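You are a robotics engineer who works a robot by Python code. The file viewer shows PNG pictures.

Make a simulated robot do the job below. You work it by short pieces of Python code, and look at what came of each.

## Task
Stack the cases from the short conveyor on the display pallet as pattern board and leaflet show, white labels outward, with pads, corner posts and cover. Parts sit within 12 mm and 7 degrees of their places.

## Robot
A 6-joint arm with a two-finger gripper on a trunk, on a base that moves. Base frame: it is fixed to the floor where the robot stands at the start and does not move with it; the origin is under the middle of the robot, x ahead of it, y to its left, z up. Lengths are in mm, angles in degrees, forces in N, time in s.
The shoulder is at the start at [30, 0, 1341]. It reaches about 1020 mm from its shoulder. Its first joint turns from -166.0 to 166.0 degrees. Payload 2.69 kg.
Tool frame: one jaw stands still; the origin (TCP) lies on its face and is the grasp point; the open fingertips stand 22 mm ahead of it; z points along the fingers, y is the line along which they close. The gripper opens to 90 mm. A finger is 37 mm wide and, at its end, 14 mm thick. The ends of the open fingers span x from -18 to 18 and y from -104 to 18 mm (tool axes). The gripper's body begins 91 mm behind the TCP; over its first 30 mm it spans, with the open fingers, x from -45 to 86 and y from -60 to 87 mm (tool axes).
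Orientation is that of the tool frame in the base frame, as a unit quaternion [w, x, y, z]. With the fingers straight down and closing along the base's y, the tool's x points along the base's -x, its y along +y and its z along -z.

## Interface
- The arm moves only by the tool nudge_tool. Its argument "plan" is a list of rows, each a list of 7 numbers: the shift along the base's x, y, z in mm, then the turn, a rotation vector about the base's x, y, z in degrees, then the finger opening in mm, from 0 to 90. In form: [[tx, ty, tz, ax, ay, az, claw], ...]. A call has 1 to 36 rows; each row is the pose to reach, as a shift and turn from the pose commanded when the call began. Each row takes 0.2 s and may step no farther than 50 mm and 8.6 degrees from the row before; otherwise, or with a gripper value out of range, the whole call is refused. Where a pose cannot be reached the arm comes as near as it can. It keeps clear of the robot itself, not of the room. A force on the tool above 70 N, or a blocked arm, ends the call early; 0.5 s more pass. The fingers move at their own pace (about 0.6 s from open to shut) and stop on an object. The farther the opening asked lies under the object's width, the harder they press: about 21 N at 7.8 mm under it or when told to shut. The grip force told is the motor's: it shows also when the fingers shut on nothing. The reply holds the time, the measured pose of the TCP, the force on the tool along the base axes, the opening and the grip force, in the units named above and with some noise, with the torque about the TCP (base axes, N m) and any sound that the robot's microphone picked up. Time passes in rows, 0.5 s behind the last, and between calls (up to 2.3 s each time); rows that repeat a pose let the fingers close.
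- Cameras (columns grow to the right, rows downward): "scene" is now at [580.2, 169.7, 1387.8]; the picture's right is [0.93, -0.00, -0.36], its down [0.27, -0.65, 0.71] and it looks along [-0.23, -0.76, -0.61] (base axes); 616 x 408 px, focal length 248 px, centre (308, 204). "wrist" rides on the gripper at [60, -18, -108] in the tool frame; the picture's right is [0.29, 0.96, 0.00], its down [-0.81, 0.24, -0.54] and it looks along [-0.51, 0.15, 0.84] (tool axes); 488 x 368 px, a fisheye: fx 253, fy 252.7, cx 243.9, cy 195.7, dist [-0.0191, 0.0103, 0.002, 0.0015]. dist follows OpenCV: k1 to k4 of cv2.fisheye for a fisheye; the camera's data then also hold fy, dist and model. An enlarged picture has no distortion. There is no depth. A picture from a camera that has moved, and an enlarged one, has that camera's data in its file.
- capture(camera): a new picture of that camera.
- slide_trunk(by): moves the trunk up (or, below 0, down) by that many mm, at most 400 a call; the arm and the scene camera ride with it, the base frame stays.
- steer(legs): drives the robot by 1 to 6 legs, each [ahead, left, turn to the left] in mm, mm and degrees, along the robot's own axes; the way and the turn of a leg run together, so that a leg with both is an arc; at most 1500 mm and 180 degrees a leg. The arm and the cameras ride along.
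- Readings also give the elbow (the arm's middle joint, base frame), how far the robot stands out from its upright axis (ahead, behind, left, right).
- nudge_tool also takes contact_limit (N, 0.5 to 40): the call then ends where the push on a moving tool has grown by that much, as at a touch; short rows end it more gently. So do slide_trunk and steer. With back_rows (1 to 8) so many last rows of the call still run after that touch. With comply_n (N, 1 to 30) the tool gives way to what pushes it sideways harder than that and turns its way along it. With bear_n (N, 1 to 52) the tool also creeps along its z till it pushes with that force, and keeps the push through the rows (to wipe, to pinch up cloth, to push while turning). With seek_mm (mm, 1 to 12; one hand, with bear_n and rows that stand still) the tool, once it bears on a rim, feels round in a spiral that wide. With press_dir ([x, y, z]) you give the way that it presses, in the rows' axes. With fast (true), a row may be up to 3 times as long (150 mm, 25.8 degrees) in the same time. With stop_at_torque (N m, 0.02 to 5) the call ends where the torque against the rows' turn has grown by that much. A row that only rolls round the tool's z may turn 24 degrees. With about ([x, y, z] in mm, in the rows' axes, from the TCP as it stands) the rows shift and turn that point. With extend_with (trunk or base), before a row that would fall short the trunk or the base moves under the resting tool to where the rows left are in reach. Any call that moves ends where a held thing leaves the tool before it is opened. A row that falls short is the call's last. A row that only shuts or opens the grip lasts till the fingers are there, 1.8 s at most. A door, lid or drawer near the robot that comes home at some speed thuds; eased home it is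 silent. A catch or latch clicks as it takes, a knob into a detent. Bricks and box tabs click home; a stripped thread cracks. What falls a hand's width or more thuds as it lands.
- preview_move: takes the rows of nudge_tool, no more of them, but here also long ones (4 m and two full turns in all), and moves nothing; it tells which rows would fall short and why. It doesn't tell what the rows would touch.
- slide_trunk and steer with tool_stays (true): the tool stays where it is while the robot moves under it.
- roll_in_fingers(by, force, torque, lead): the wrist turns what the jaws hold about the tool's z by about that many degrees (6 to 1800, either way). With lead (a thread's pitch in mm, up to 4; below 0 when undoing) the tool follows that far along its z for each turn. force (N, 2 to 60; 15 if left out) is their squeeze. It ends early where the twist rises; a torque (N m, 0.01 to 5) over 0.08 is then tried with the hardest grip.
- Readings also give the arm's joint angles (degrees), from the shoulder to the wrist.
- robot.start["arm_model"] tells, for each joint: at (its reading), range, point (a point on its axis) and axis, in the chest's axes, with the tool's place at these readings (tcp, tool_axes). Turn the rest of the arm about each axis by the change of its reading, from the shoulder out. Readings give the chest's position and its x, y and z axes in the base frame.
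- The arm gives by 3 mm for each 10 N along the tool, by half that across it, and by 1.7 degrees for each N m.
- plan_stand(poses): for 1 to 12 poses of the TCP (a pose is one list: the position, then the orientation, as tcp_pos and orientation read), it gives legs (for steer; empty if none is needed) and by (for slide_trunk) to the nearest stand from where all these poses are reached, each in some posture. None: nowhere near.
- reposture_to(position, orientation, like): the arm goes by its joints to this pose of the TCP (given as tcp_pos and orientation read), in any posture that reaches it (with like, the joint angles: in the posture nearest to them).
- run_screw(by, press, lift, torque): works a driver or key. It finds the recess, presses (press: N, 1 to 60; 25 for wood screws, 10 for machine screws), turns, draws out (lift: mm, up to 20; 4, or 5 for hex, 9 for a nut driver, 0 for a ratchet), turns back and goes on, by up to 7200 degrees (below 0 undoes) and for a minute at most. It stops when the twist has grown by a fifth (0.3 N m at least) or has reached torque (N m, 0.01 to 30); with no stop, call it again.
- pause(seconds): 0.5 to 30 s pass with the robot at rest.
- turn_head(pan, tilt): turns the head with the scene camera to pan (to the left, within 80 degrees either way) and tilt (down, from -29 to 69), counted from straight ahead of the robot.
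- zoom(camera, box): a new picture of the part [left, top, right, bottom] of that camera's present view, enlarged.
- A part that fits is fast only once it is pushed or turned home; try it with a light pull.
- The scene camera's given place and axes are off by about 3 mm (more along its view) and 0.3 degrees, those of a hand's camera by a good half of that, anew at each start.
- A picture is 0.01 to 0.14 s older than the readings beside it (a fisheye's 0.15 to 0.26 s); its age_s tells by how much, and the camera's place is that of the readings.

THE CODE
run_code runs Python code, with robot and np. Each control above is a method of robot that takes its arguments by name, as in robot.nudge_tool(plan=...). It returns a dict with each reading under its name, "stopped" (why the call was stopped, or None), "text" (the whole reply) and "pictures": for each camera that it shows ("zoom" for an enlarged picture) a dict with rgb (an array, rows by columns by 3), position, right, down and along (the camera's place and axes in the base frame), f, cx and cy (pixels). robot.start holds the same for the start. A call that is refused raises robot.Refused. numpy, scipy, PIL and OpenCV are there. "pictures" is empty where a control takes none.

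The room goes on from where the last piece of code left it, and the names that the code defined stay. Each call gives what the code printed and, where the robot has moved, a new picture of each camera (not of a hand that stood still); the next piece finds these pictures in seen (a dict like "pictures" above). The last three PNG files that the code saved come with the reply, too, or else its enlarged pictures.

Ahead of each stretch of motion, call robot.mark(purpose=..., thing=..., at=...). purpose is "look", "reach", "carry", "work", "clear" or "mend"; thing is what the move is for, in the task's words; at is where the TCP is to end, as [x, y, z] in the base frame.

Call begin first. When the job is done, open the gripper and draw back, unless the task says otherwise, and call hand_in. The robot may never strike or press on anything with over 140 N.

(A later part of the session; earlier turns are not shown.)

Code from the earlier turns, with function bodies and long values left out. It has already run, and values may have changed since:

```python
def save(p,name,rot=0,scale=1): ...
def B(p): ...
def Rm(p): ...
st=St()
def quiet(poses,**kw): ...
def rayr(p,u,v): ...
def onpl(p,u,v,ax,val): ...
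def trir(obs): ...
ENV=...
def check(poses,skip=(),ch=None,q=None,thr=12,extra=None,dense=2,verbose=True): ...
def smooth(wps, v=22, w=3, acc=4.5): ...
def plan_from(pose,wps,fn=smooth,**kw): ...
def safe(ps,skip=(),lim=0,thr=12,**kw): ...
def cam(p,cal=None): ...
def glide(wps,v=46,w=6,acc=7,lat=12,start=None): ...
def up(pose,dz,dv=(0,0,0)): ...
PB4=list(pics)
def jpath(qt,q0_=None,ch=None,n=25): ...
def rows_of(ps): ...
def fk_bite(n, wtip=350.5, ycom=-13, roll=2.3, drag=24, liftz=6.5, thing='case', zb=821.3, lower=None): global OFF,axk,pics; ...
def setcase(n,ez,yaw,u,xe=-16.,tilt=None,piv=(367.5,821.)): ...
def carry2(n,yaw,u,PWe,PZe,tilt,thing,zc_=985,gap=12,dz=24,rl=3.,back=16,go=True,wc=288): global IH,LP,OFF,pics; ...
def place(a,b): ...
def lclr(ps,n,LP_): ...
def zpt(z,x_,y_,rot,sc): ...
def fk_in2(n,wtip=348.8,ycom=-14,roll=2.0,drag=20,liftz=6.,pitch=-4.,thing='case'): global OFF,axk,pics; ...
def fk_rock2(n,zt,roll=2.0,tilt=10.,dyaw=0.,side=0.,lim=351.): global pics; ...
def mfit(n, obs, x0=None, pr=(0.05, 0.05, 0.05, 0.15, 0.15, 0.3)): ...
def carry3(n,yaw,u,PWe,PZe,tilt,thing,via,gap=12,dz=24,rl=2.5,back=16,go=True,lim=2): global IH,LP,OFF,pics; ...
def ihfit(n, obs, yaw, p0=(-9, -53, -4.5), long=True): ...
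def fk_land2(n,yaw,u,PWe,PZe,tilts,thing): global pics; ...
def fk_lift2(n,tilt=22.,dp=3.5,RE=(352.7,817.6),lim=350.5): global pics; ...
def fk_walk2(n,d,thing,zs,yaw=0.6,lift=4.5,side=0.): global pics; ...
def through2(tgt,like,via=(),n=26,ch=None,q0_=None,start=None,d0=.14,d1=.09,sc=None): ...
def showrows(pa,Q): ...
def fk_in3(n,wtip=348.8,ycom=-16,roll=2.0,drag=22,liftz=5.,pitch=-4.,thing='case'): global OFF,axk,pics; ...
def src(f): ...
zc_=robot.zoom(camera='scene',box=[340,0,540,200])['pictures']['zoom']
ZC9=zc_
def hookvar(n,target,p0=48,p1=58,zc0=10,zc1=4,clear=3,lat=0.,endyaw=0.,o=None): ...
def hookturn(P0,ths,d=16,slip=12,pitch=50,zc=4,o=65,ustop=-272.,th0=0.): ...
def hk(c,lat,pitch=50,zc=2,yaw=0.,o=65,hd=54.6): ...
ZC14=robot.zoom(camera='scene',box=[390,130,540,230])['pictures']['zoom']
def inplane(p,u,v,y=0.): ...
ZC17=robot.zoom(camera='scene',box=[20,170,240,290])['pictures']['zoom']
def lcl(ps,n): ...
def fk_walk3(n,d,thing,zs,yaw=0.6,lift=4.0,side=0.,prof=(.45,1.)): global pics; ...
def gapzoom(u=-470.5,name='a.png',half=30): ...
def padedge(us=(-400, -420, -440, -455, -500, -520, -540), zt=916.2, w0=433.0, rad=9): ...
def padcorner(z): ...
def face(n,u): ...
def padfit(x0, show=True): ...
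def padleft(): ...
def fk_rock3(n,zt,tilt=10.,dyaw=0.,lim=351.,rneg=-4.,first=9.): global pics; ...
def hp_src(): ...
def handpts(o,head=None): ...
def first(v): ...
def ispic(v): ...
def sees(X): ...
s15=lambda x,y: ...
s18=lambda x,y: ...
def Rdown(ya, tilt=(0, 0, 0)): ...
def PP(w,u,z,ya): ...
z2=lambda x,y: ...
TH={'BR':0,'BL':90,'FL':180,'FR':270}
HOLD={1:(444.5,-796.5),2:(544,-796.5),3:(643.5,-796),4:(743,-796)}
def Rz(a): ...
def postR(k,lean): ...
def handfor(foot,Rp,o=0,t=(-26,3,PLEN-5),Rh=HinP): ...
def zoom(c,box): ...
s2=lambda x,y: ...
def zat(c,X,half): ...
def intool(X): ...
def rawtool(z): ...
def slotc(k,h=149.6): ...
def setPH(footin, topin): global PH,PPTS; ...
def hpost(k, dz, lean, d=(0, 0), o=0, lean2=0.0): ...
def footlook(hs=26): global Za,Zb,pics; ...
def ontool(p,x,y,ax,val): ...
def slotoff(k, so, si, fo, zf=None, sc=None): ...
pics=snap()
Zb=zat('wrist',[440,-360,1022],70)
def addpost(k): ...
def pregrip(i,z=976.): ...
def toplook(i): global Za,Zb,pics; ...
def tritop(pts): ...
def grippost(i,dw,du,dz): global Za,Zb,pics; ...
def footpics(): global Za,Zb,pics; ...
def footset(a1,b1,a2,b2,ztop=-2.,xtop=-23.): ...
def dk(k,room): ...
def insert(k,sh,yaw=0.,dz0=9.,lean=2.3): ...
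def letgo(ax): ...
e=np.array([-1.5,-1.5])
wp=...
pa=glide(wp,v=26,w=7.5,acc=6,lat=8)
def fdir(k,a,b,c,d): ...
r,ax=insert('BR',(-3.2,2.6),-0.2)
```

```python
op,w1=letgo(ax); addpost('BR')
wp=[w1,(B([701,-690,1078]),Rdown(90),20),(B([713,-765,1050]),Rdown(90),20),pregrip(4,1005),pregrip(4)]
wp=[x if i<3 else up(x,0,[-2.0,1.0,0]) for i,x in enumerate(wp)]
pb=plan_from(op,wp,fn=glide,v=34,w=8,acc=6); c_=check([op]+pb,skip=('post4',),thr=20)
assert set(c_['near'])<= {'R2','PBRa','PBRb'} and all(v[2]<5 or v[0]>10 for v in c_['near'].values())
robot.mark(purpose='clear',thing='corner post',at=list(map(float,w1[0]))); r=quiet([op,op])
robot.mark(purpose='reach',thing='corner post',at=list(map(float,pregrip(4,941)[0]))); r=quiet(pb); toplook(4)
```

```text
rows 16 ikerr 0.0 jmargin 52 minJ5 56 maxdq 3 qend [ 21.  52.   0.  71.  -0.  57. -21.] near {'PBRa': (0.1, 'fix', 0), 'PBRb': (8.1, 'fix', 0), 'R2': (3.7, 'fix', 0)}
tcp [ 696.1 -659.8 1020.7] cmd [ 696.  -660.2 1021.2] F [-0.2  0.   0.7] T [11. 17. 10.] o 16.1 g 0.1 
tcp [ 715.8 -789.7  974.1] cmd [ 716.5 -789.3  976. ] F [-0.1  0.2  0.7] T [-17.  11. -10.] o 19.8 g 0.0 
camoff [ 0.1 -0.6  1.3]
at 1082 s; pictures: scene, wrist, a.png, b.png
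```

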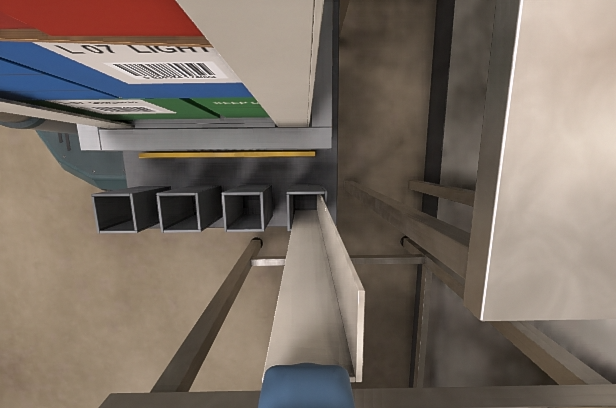

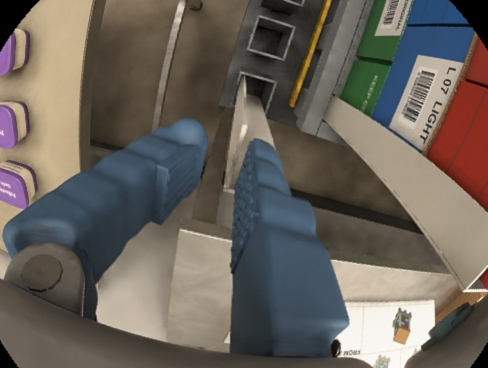

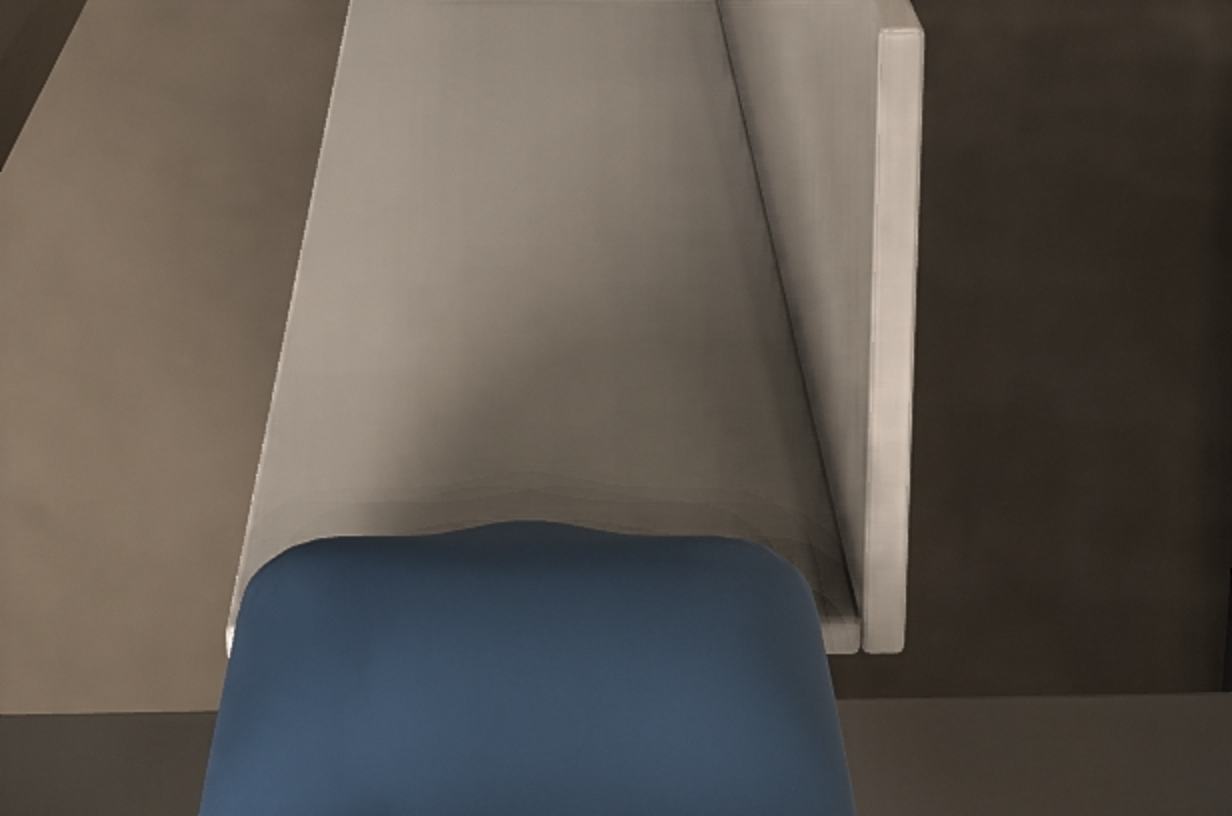

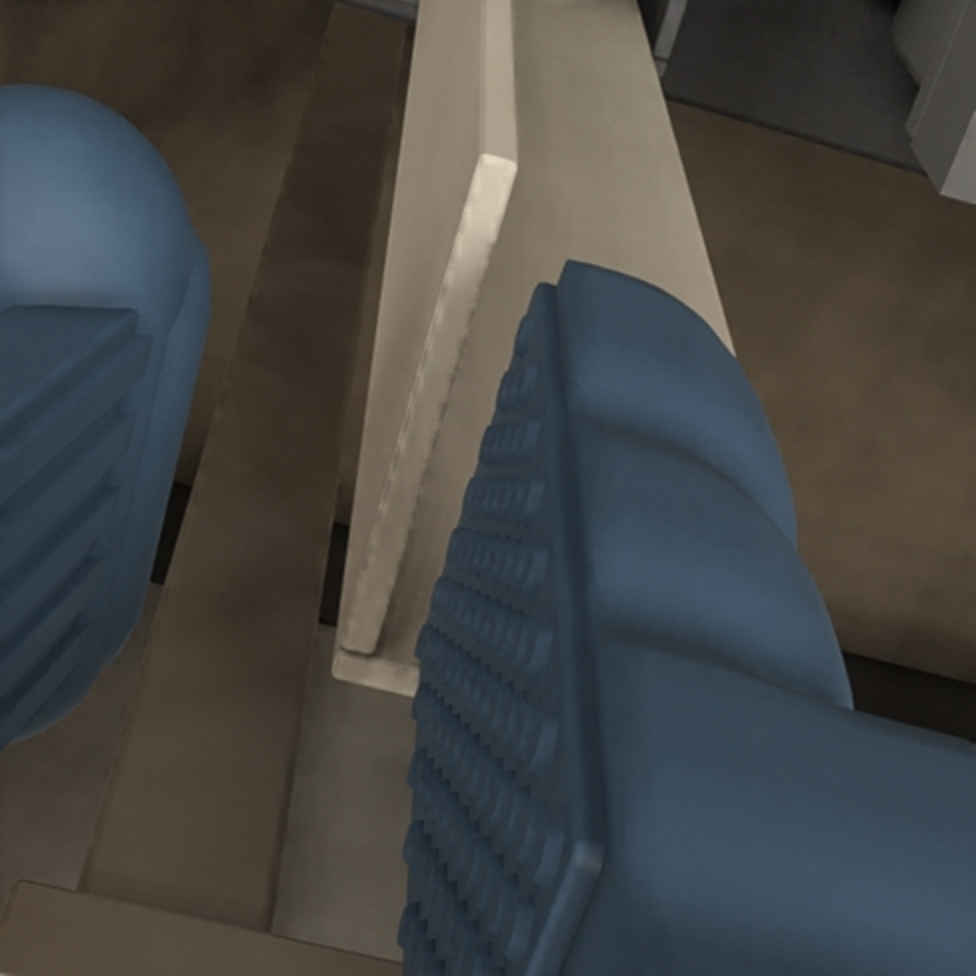

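```python
o_=tritop([('B end outer',(226,660),(482,151)),('B end inner',(227,622),(519,160)),('corner outer',(904,652),(331,679))])
assert -6<o_[1][1]<-1.5 and -27<o_[2][0]<-23
g=grippost(4,o_[2][0]*-1-25.8,o_[1][1]+2.6,o_[1][2]+2); g=up((g[0],g[1],0),140)
pa=smooth([g],v=26,acc=6); safe(pa)
robot.mark(purpose='carry',thing='corner post',at=list(map(float,hpost('BL',-35,2.3)[0]))); r=quiet(pa+[pa[-1]]); footpics()
```

```text
B end outer [ 695.4 -795.2  943.9] [21.1 -6.7 30.7] [array([-6.4, -3.9]), array([-4.4,  5.7])]
B end inner [ 695.5 -792.5  943.5] [21.1 -4.  31.1] [array([-6.9, -4.1]), array([-4.8,  6. ])]
corner outer [ 741.3 -794.7  944.2] [-24.7  -5.9  30.8] [array([-7.7, -5.5]), array([-3.4,  5.9])]
tcp [ 713.9 -789.6  941.6] cmd [ 715.4 -790.6  942.9] F [ 0.2 -0.  -1. ] T [ 11. -19.   0.] o 14.3 g 0.1 
tcp [ 714.1 -789.6  941.1] cmd [ 715.4 -790.6  942.9] F [ 0.  -0.1  0.1] T [ 39. -13. -30.] o 2.9 g 18.2 
rows 10 ikerr 0.0 jmargin 47 minJ5 54 maxdq 3 qend [ 21.  45.   0.  67.  -0.  68. -21.] near {}
tcp [ 715.5 -791.  1081.6] cmd [ 715.4 -790.6 1082.9] F [ 0.9  0.3 -1.6] T [-17.  11. -10.] o 2.9 g 18.3
at 1088 s; pictures: scene, wrist, a.png, b.png
```

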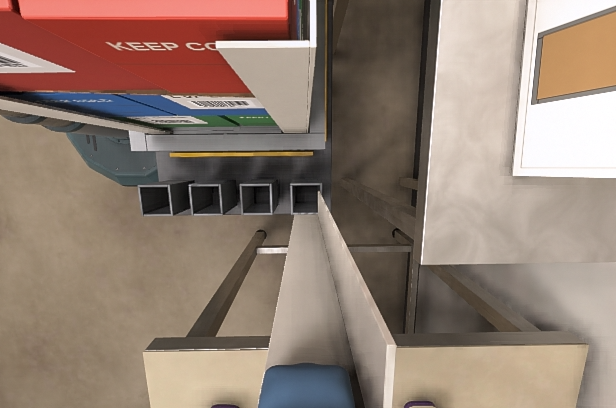

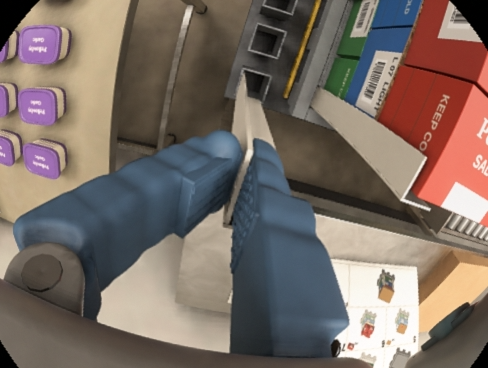

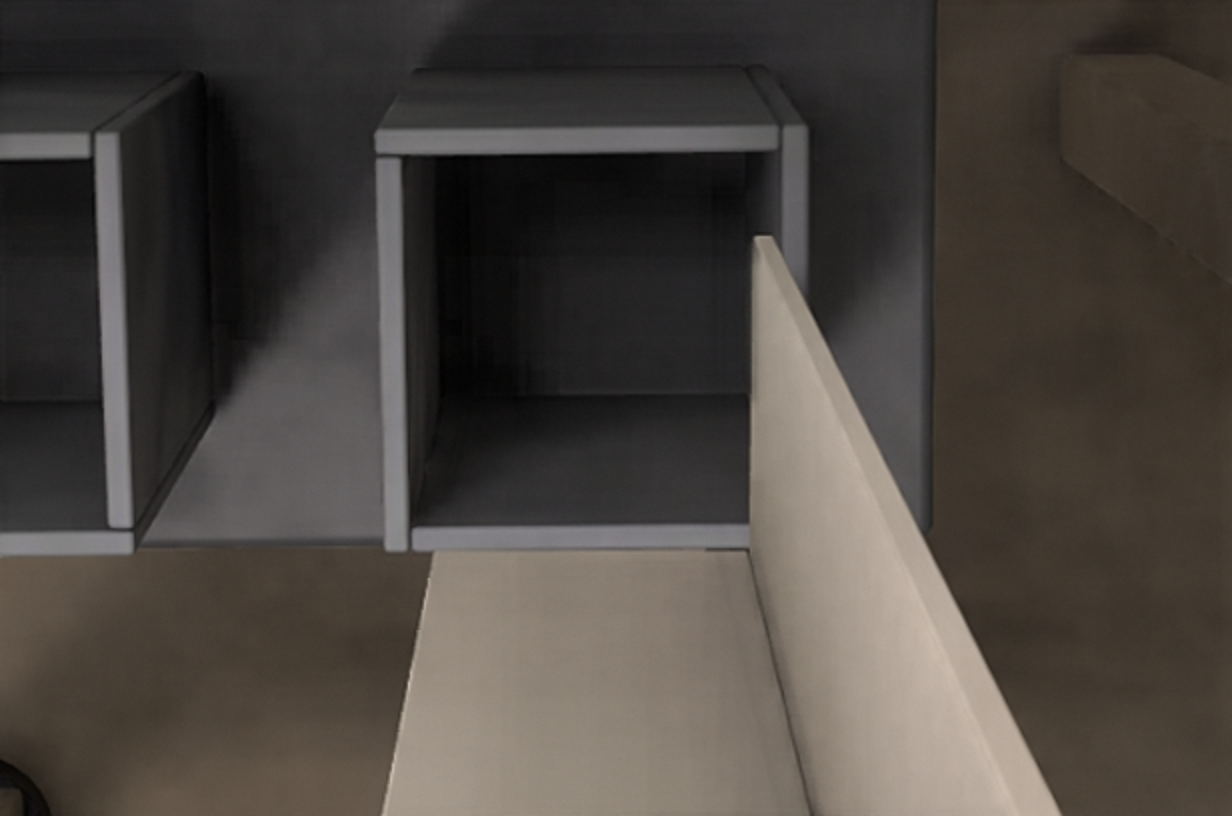

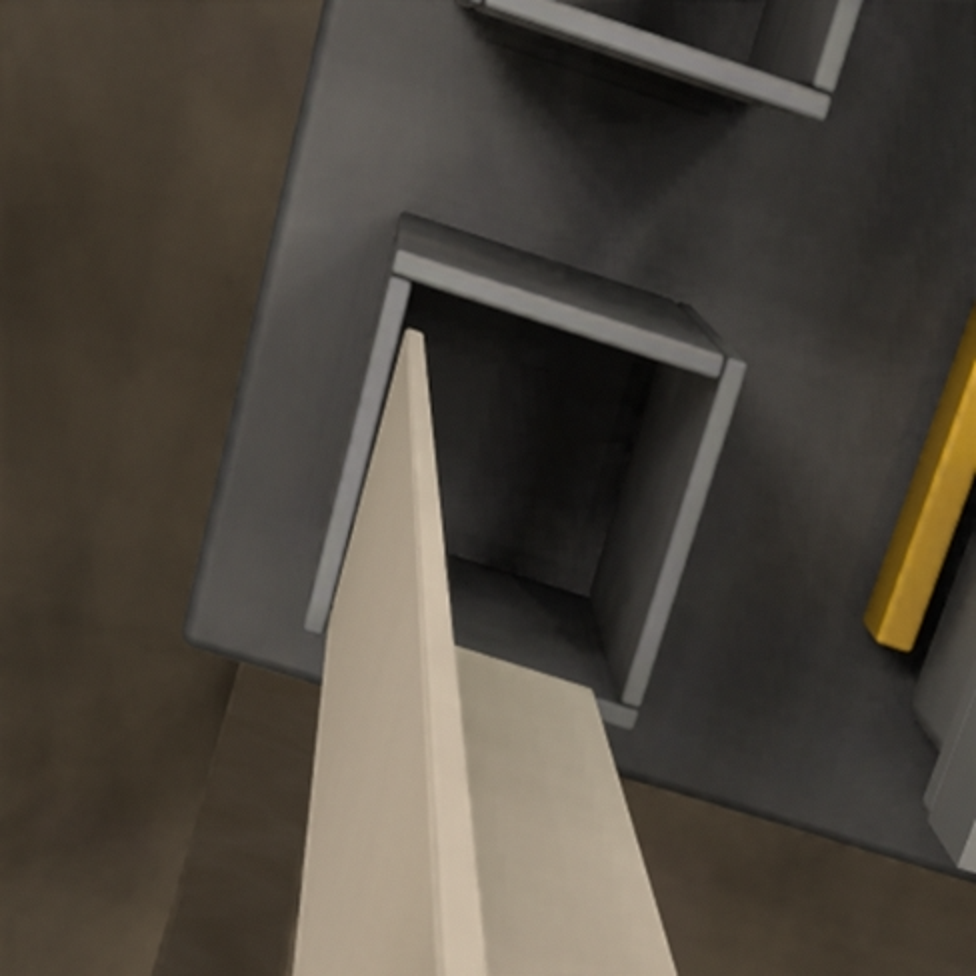

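```python
footset((433,551),(425,333),(753,237),(592,688),xtop=-22.7)
e=dk('BL',(-1.0,4.0))
wp=[(B([765,-745,1083]),Rdown(112),0),(B([788,-650,1083]),Rdown(148),0),(B([786,-520,1083]),Rdown(176),0),(B([783,-400,1082]),Rdown(180.6),0),hpost('BL',25,2.0,e+(20,-34)),hpost('BL',16,2.3,e+(9,-9)),hpost('BL',9,2.3,e+(0.5,-0.5))]
pa=glide(wp,v=36,w=7.5,acc=6,lat=8); print([Rm(x[0]).round() for x in wp]); safe(pa,extra=PPTS,thr=30,lim=2)
r=quiet(pa+[pa[-1]]); footlook(20)
```

```text
B end inner [ 697.1 -797.1  707.7] [ 22.6  -6.2 373.7] [array([-2.1, -1.1]), array([-1.4,  1.7])]
A end inner [ 739.8 -755.1  705.3] [-19.9  36.  376.2] [array([-2., -1.]), array([-1.3,  1.4])]
foot inner corner [-19.6  -6.  377. ]
[array([ 765., -745., 1083.]), array([ 788., -650., 1083.]), array([ 786., -520., 1083.]), array([ 783., -400., 1082.]), array([ 765., -350., 1078.]), array([ 742., -362., 1069.]), array([ 734., -370., 1062.])]
rows 26 ikerr 0.0 jmargin 39 minJ5 68 maxdq 6 qend [-15.  48.   0.  67.   1.  69. -77.] near {'pallet': (7.0, 'load', 25), 'pad1': (13.5, 'load', 25), 'pad2': (20.5, 'load', 25), 'R1': (11.2, 'load', 25), 'G3': (10.2, 'load', 25), 'B3': (12.6, 'load', 25)}
tcp [ 733.2 -369.8 1059.9] cmd [ 733.7 -370.2 1061.7] F [ 0.2  0.3 -1.5] T [-25.  16. -40.] o 2.9 g 17.9 
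foot corner by model [ 720.6 -341.6  684.2] camoff [-0.1 -1.6  0.9]
at 1094 s; pictures: scene, wrist, b.png
```

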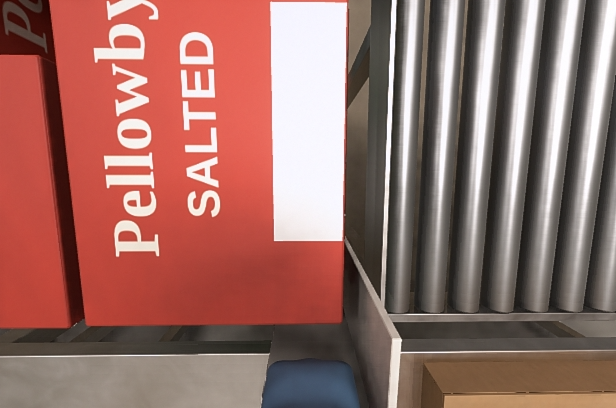

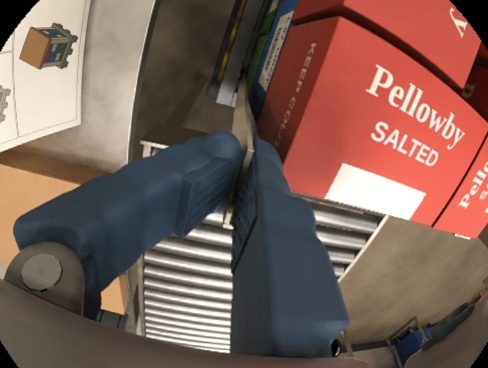

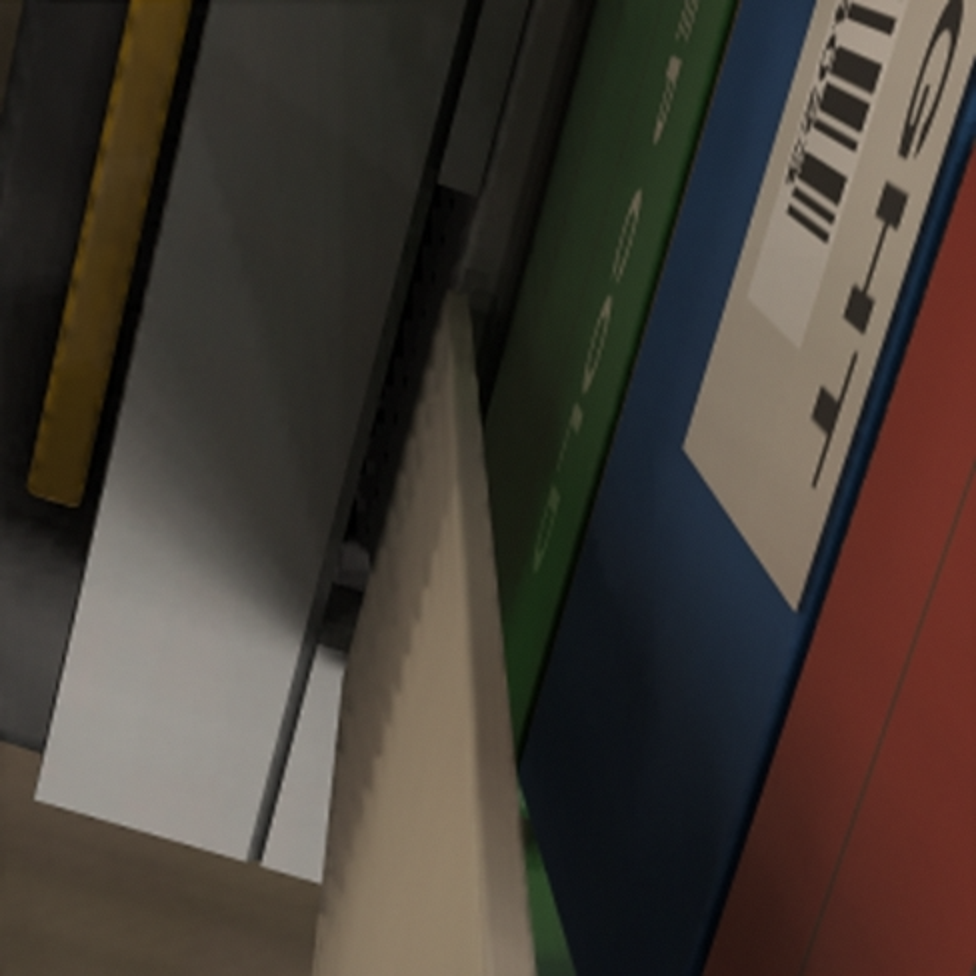

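```python
need=slotoff('BL',(439,184),(477,196),(448,290),sc=(322,618))
fdir('BL',(448,290),(348,660),(466,0),(247,860))
for xy in [(200,324),(344,300)]: X=onpl(pics[0],*xy,2,1033.3); print(X,intool(X))
save((255*(Zb['rgb']/255.)**.5).astype(np.uint8),'b.png',scale=2)
```

```text
slot [ 724.4 -395.6  676. ] [ 719.7 -395.7  676. ] foot [ 720.7 -386.   684.1] need (post axes) [-6.5 -2.7] room [ 2.8 -6.5  0. ]
slot length 49.6 slot dir -0.67
foot dir -0.4140086182023787 slot dir 0.06950503119055285
[ 709.1 -415.1 1033.3] [46.7 23.3 28.4]
[ 698.3 -353.9 1033.3] [-14.5  33.7  29.7]
at 1094 s; pictures: b.png
```

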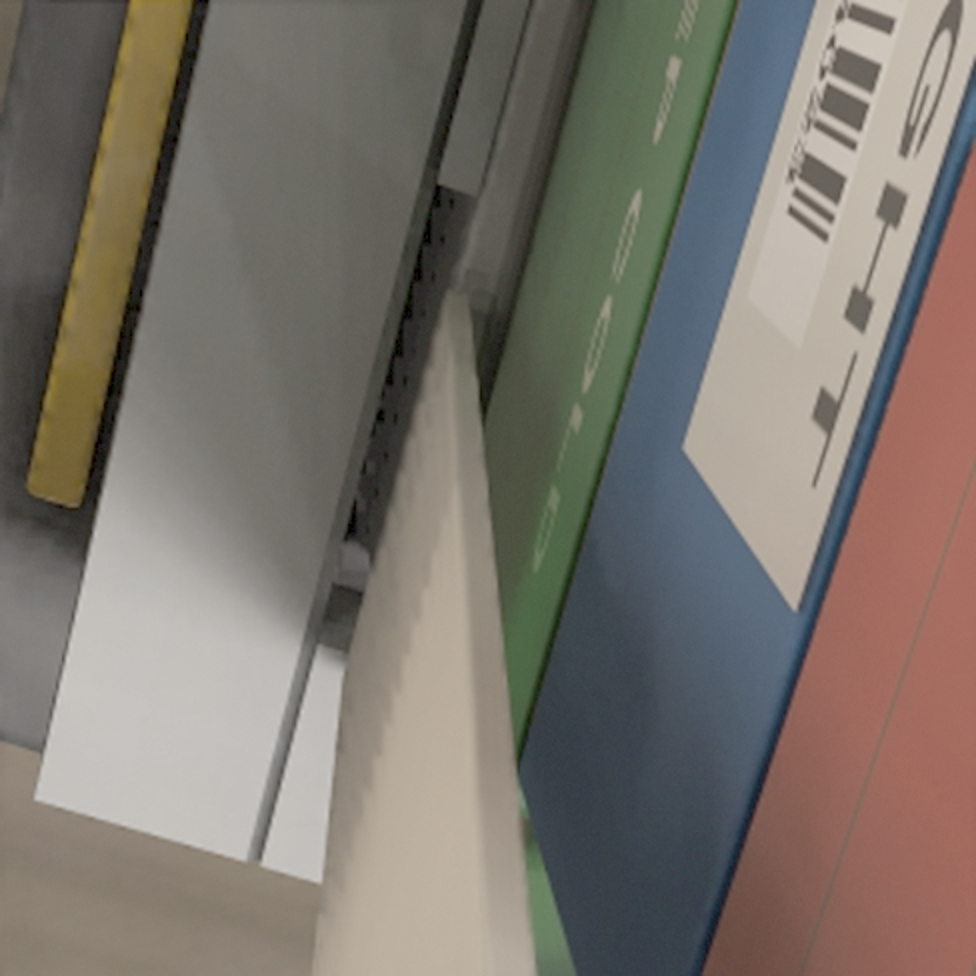

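```python
r,ax=insert('BL',(3.2,-6.1),0.3); footlook(20)
```

```text
tcp [ 736.9 -377.8 1054. ] cmd [ 736.9 -377.8 1054. ] F [0.5 0.3 1.3] T [-22.   3. -10.] o 2.9 g 17.6 stopped in row 9: the force on the tool changed by as much as was aske
foot corner by model [ 722.8 -349.8  677.7] camoff [ 0.7 -1.4 -0.3]
at 1096 s; pictures: scene, wrist, b.png
```

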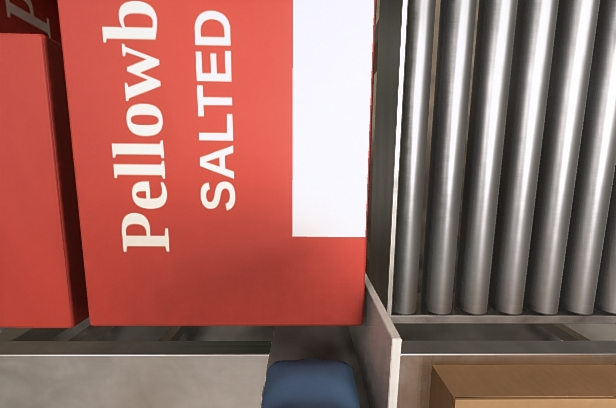

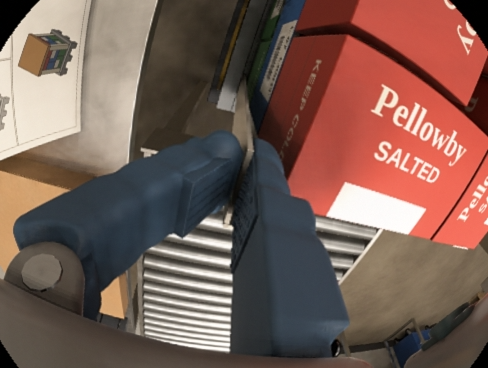

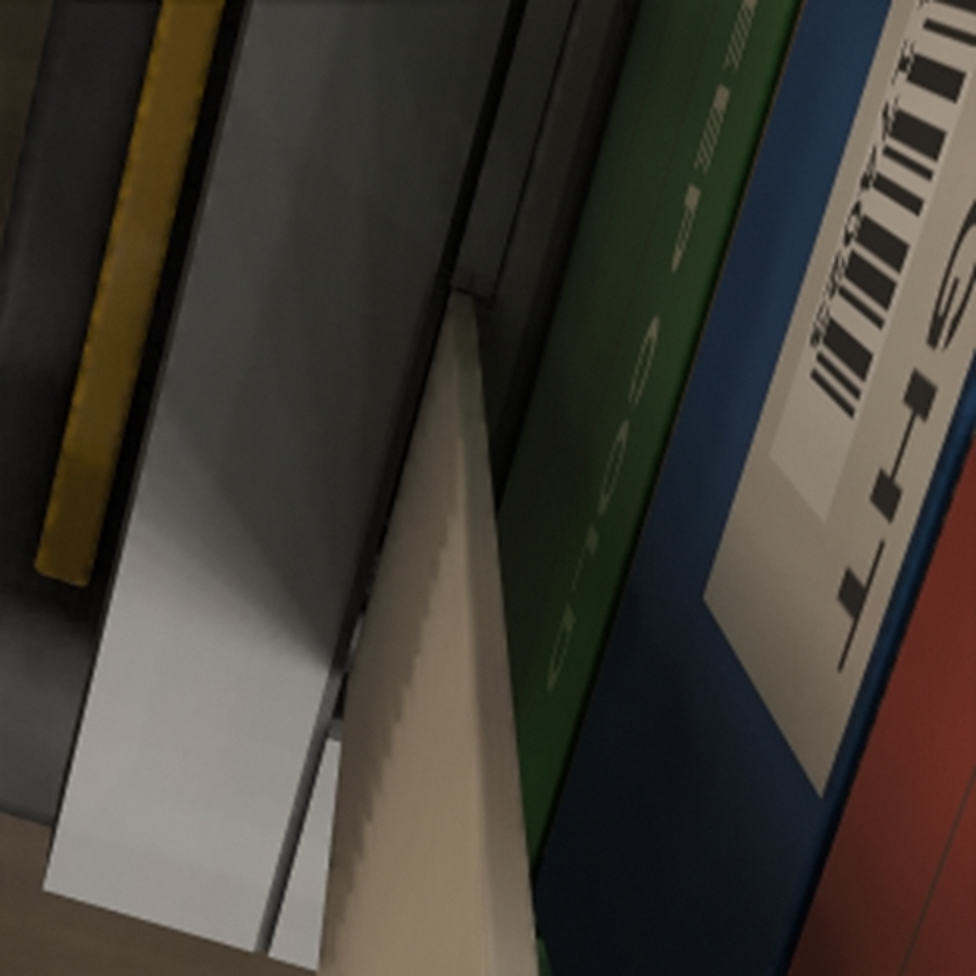

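```python
need=slotoff('BL',(452,287),(492,298),(454,289),zf=676.5)
cur=(st.p,st.R,st.o); w0=up(cur,2.5); w1=up(w0,0,[0.2,3.6,0])
r=quiet([w0,up(w0,0,[.1,1.8,0]),w1,w1]); footlook(20); save((255*(Zb['rgb']/255.)**.5).astype(np.uint8),'b.png',scale=2)
```

```text
slot [ 722.1 -395.3  676. ] [ 717.2 -395.6  676. ] foot [ 721.8 -395.2  676.5] need (post axes) [2.9 0.7] room [-0.7  2.9  0. ]
tcp [ 735.5 -373.7 1057.1] cmd [ 737.1 -374.2 1056.5] F [ 0.  -0.1  0.5] T [16. 25. 10.] o 2.9 g 17.8 
foot corner by model [ 722.4 -346.2  681.1] camoff [ 1.7 -2.  -1.2]
at 1097 s; pictures: scene, wrist, b.png
```

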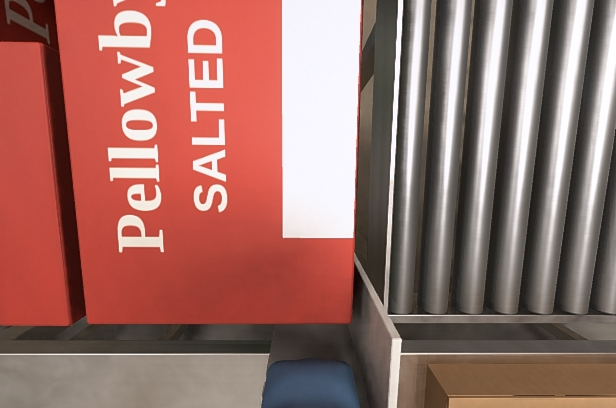

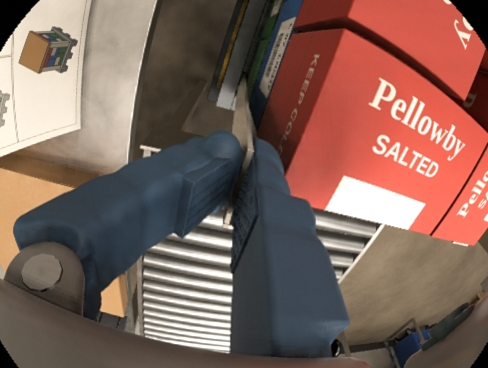

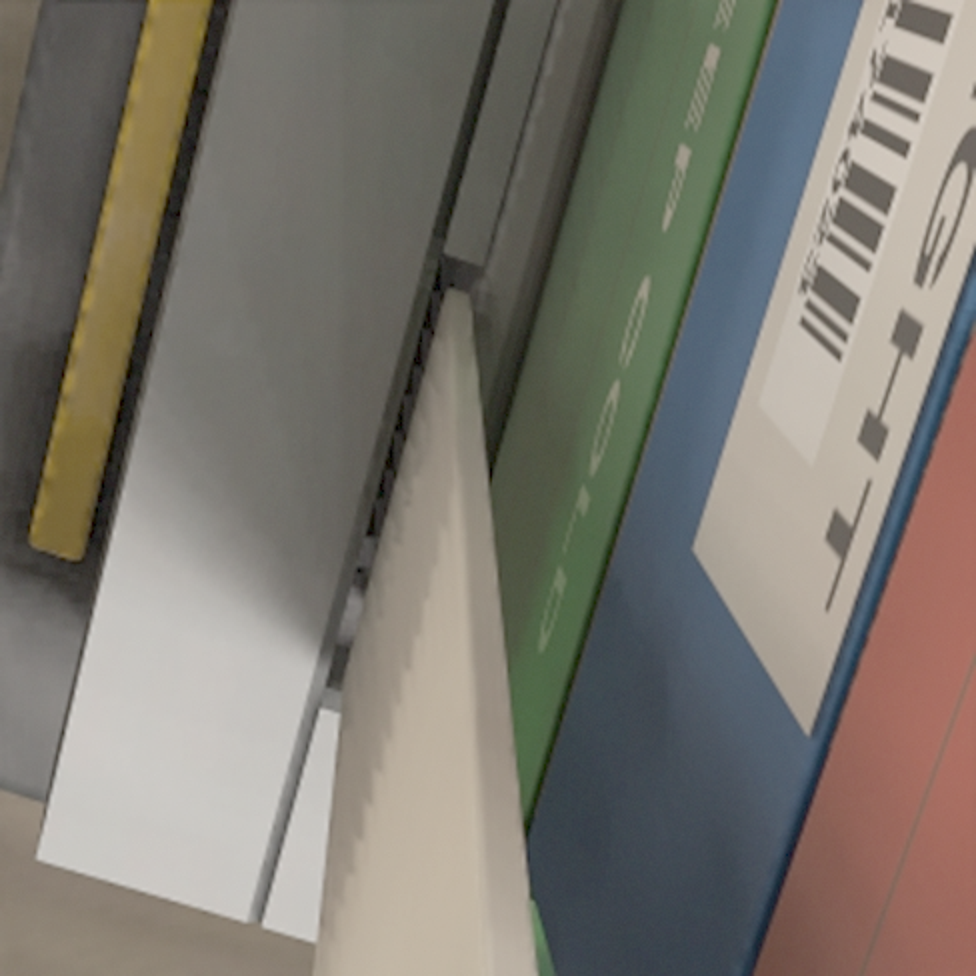

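```python
need=slotoff('BL',(442,255),(482,266),(448,288),zf=680)
rm=Rz(90.6).apply([*need,0])[:2]+[0.6,0.6]; print(rm)
assert np.abs(rm).max()<2.5
r,ax=insert('BL',rm,0.,dz0=5); footlook(20)
```

```text
slot [ 724.4 -394.1  676. ] [ 719.5 -394.4  676. ] foot [ 723.  -391.4  680. ] need (post axes) [ 0.2 -0.5] room [0.5 0.2 0. ]
[1.1 0.8]
tcp [ 736.1 -372.5 1020.4] cmd [ 736.1 -372.5 1020.4] F [ 0.2 -0.5 -0.2] T [-34.  22. -10.] o 2.9 g 17.8 stopped in row 15: the force on the tool changed by as much as was ask
foot corner by model [ 722.4 -345.2  643.5] camoff [ 0.4 -1.2  0.3]
at 1101 s; pictures: scene, wrist, b.png
```

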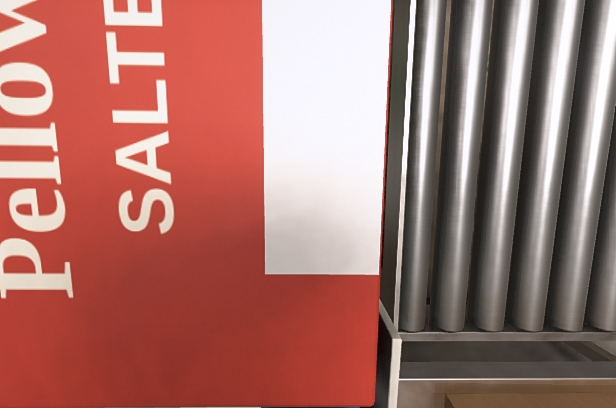

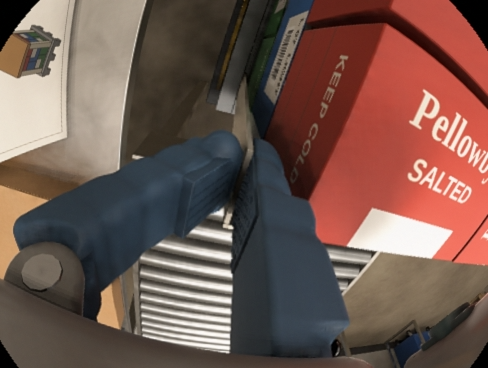

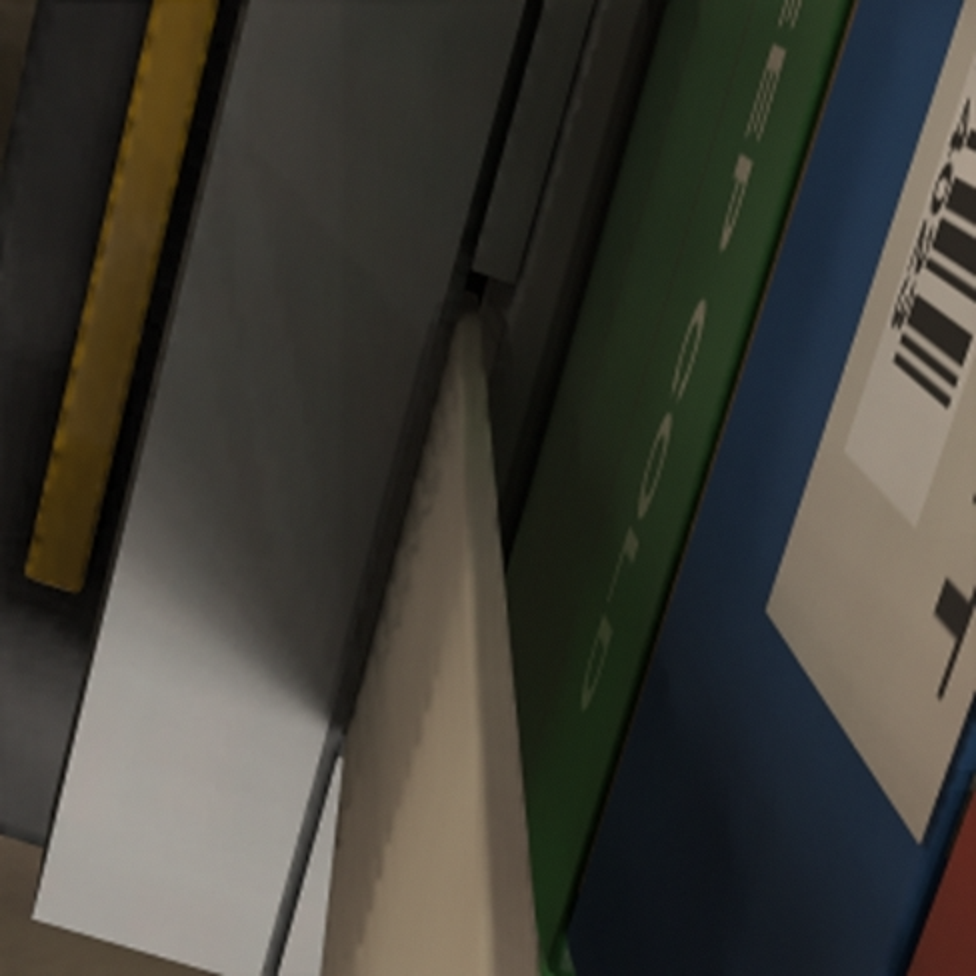

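```python
for nm in ['ZC9','ZC14','ZC17']: z=globals()[nm]; print(nm,z['rgb'].shape,z['f'],cam(z)[0])
print(sees(np.array([851,-90,880.]))[:14])
save(ZC9,'a.png',scale=2); save(ZC14,'b.png',scale=2); save(ZC17,'c.png',scale=2)
```

```text
ZC9 (408, 616, 3) 506.0 [ 622.8  -65.  1097.1]
ZC14 (408, 616, 3) 1011.9 [ 955.6  285.  1329. ]
ZC17 (408, 616, 3) 694.5 [ 335.4 -496.6 1050.3]
[(np.float64(1.7), 'ZC14', [956, 285, 1329]), (np.float64(1.6), 'zc_', [623, -65, 1097]), (np.float64(1.15), 'PB4[1]', [720, -14, 1038]), (np.float64(1.05), 'PB6[1]', [738, 95, 985]), (np.float64(1.04), 'Z3c', [157, 556, 1400]), (np.float64(1.02), 'ZC17', [335, -497, 1050]), (np.float64(0.96), 'zf', [529, -45, 1000]), (np.float64(0.95), 'PB10[1]', [633, -189, 996]), (np.float64(0.89), 'PB10[0]', [604, -59, 1004]), (np.float64(0.88), 'PB2[1]', [716, 110, 1039]), (np.float64(0.86), 'Z4c', [609, 226, 1365]), (np.float64(0.83), 'Zb', [232, -144, 702]), (np.float64(0.79), 'PB9[0]', [622, -65, 1096]), (np.float64(0.77), 'PB7[0]', [599, 70, 1003])]
at 1101 s; pictures: a.png, b.png, c.png
```

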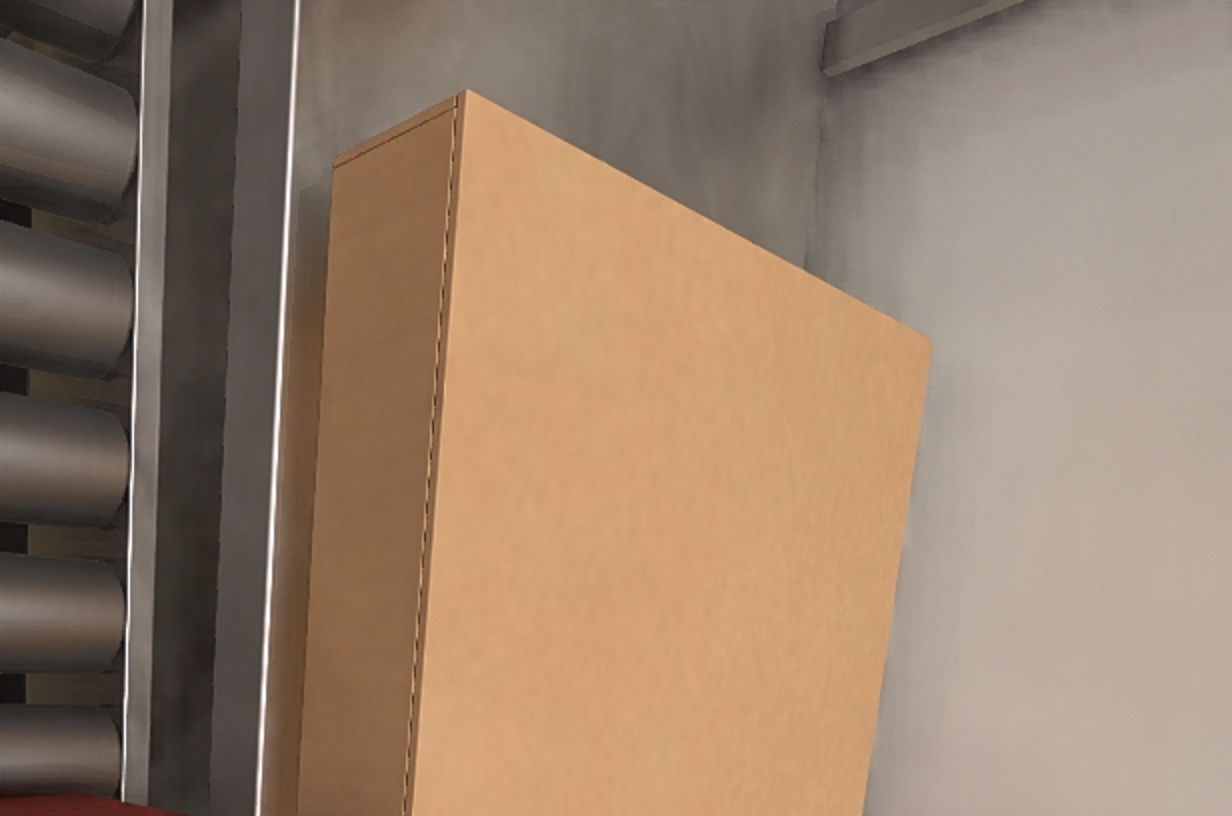

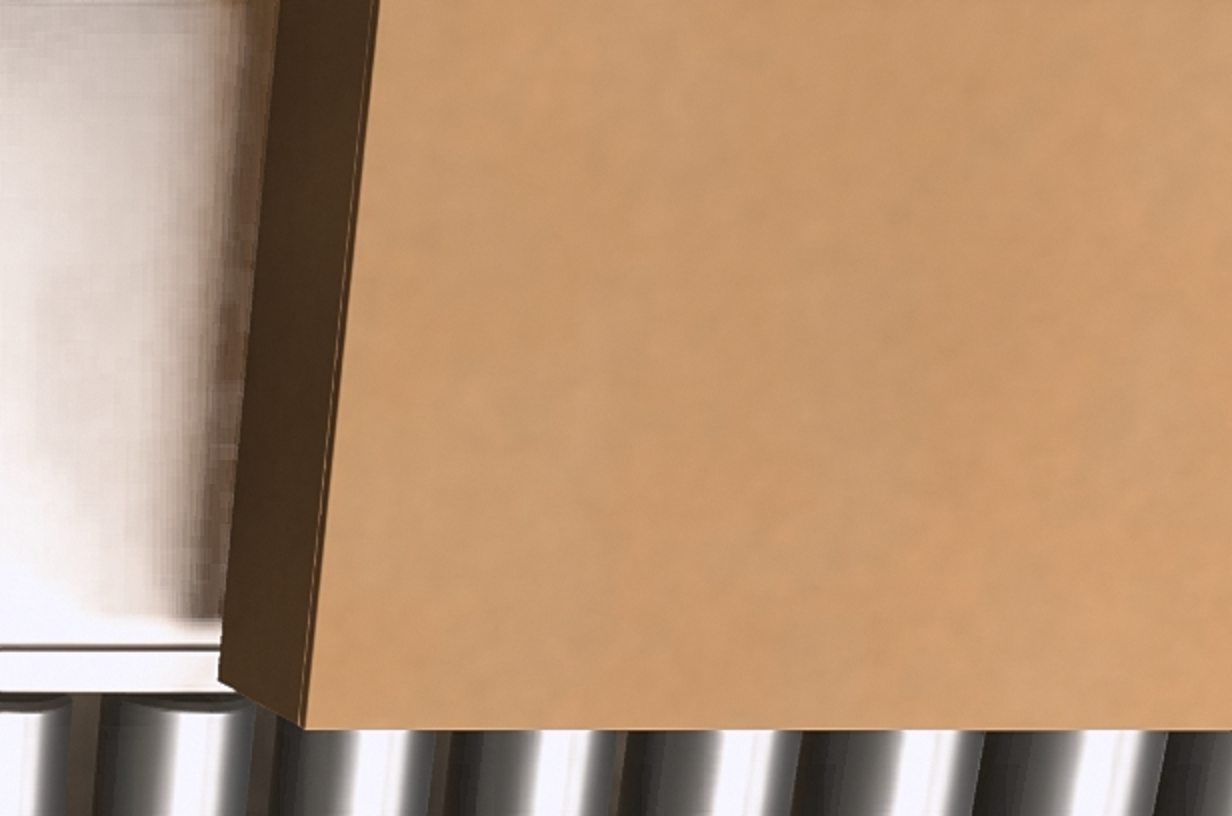

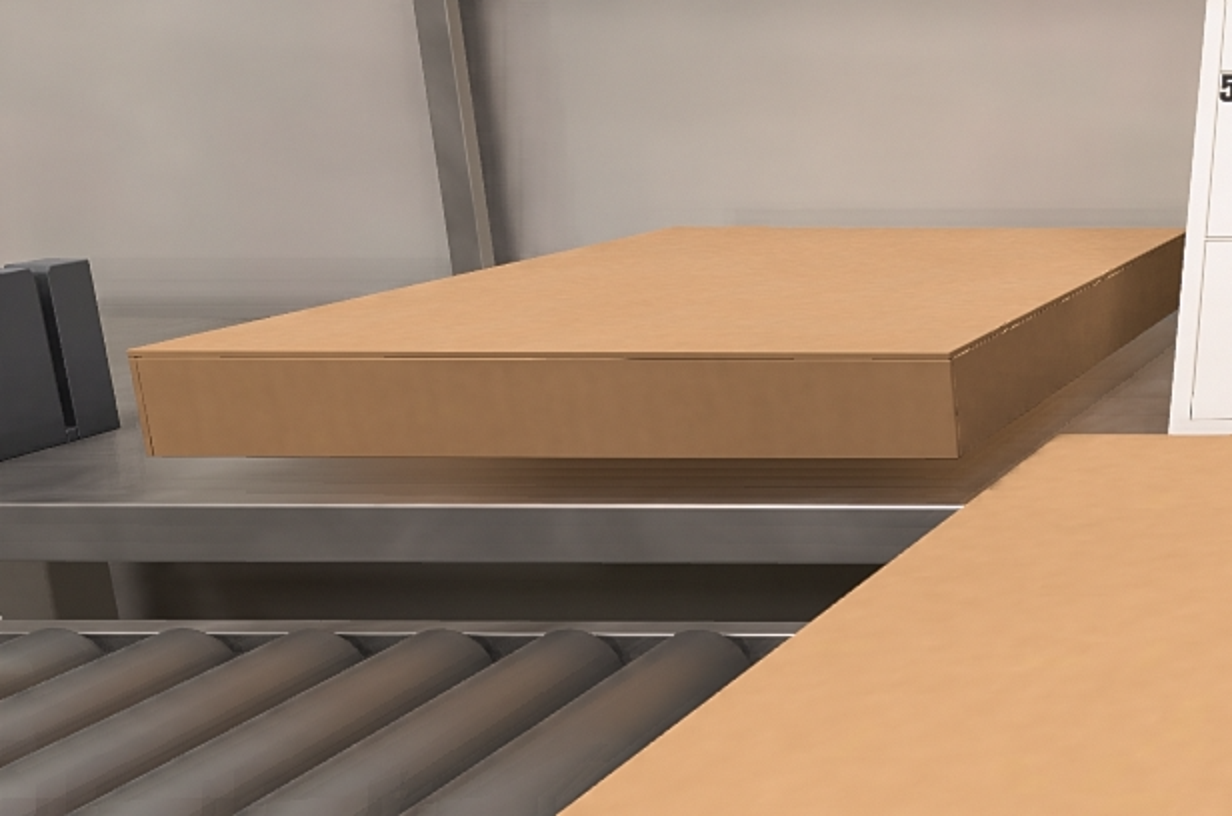

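```python
print('NL top',trir([(ZC9,*s2(466,90)),(ZC14,*s2(306,729)),(ZC17,*s2(128,350))]))
print('NL bot',trir([(ZC9,*s2(333,161)),(ZC14,*s2(218,680)),(ZC17,*s2(150,456))]))
print('FL top',trir([(ZC9,*s2(932,343)),(ZC17,*s2(671,228))]))
print('NR top',onpl(ZC17,*s2(950,353),2,920.5),'NR bot',onpl(ZC17,*s2(958,458),0,853))
# bench edge as the crossing of two sight planes
def plane(p,a,b):
    o,d1=rayr(p,*a); _,d2=rayr(p,*b); n=np.cross(d1,d2); n/=np.linalg.norm(n); return n,n@o
def edge_at(pls,u):
    A=np.array([[n[0],n[2]] for n,c in pls]); b=np.array([c-n[1]*u for n,c in pls]); return np.linalg.lstsq(A,b,rcond=None)[0]
pls=[plane(ZC9,s2(297,0),s2(259,800)),plane(ZC17,s2(0,506),s2(950,506)),plane(ZC14,s2(0,646),s2(215,646))]
print('bench edge',edge_at(pls,60),edge_at(pls[:2],-90),edge_at(pls[::2],100))
Zw_=zoom('scene',[380,308,616,408]); save(Zw_,'a.png',scale=2)
save(PB4[1],'b.png',scale=2); save(zc_,'c.png',scale=2)
```

```text
NL top (array([847. ,  74.4, 921. ]), [array([-7.1, -1.3]), array([ 5.4, -6.6]), array([-2.7, -2.7])])
NL bot (array([847.2,  74.1, 878.6]), [array([-6.5, -1.9]), array([ 5.4, -6.8]), array([-2.6, -2.5])])
FL top (array([1162.9,   76.2,  919.5]), [array([-5.9, -1. ]), array([ 1.6, -3.2])])
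NR top [ 842.4 -244.   920.5] NR bot [ 853.  -238.3  875.6]
bench edge [849.4 859.2] [865.6 850.4] [848.6 865. ]
at 1101 s; pictures: a.png, b.png, c.png
```

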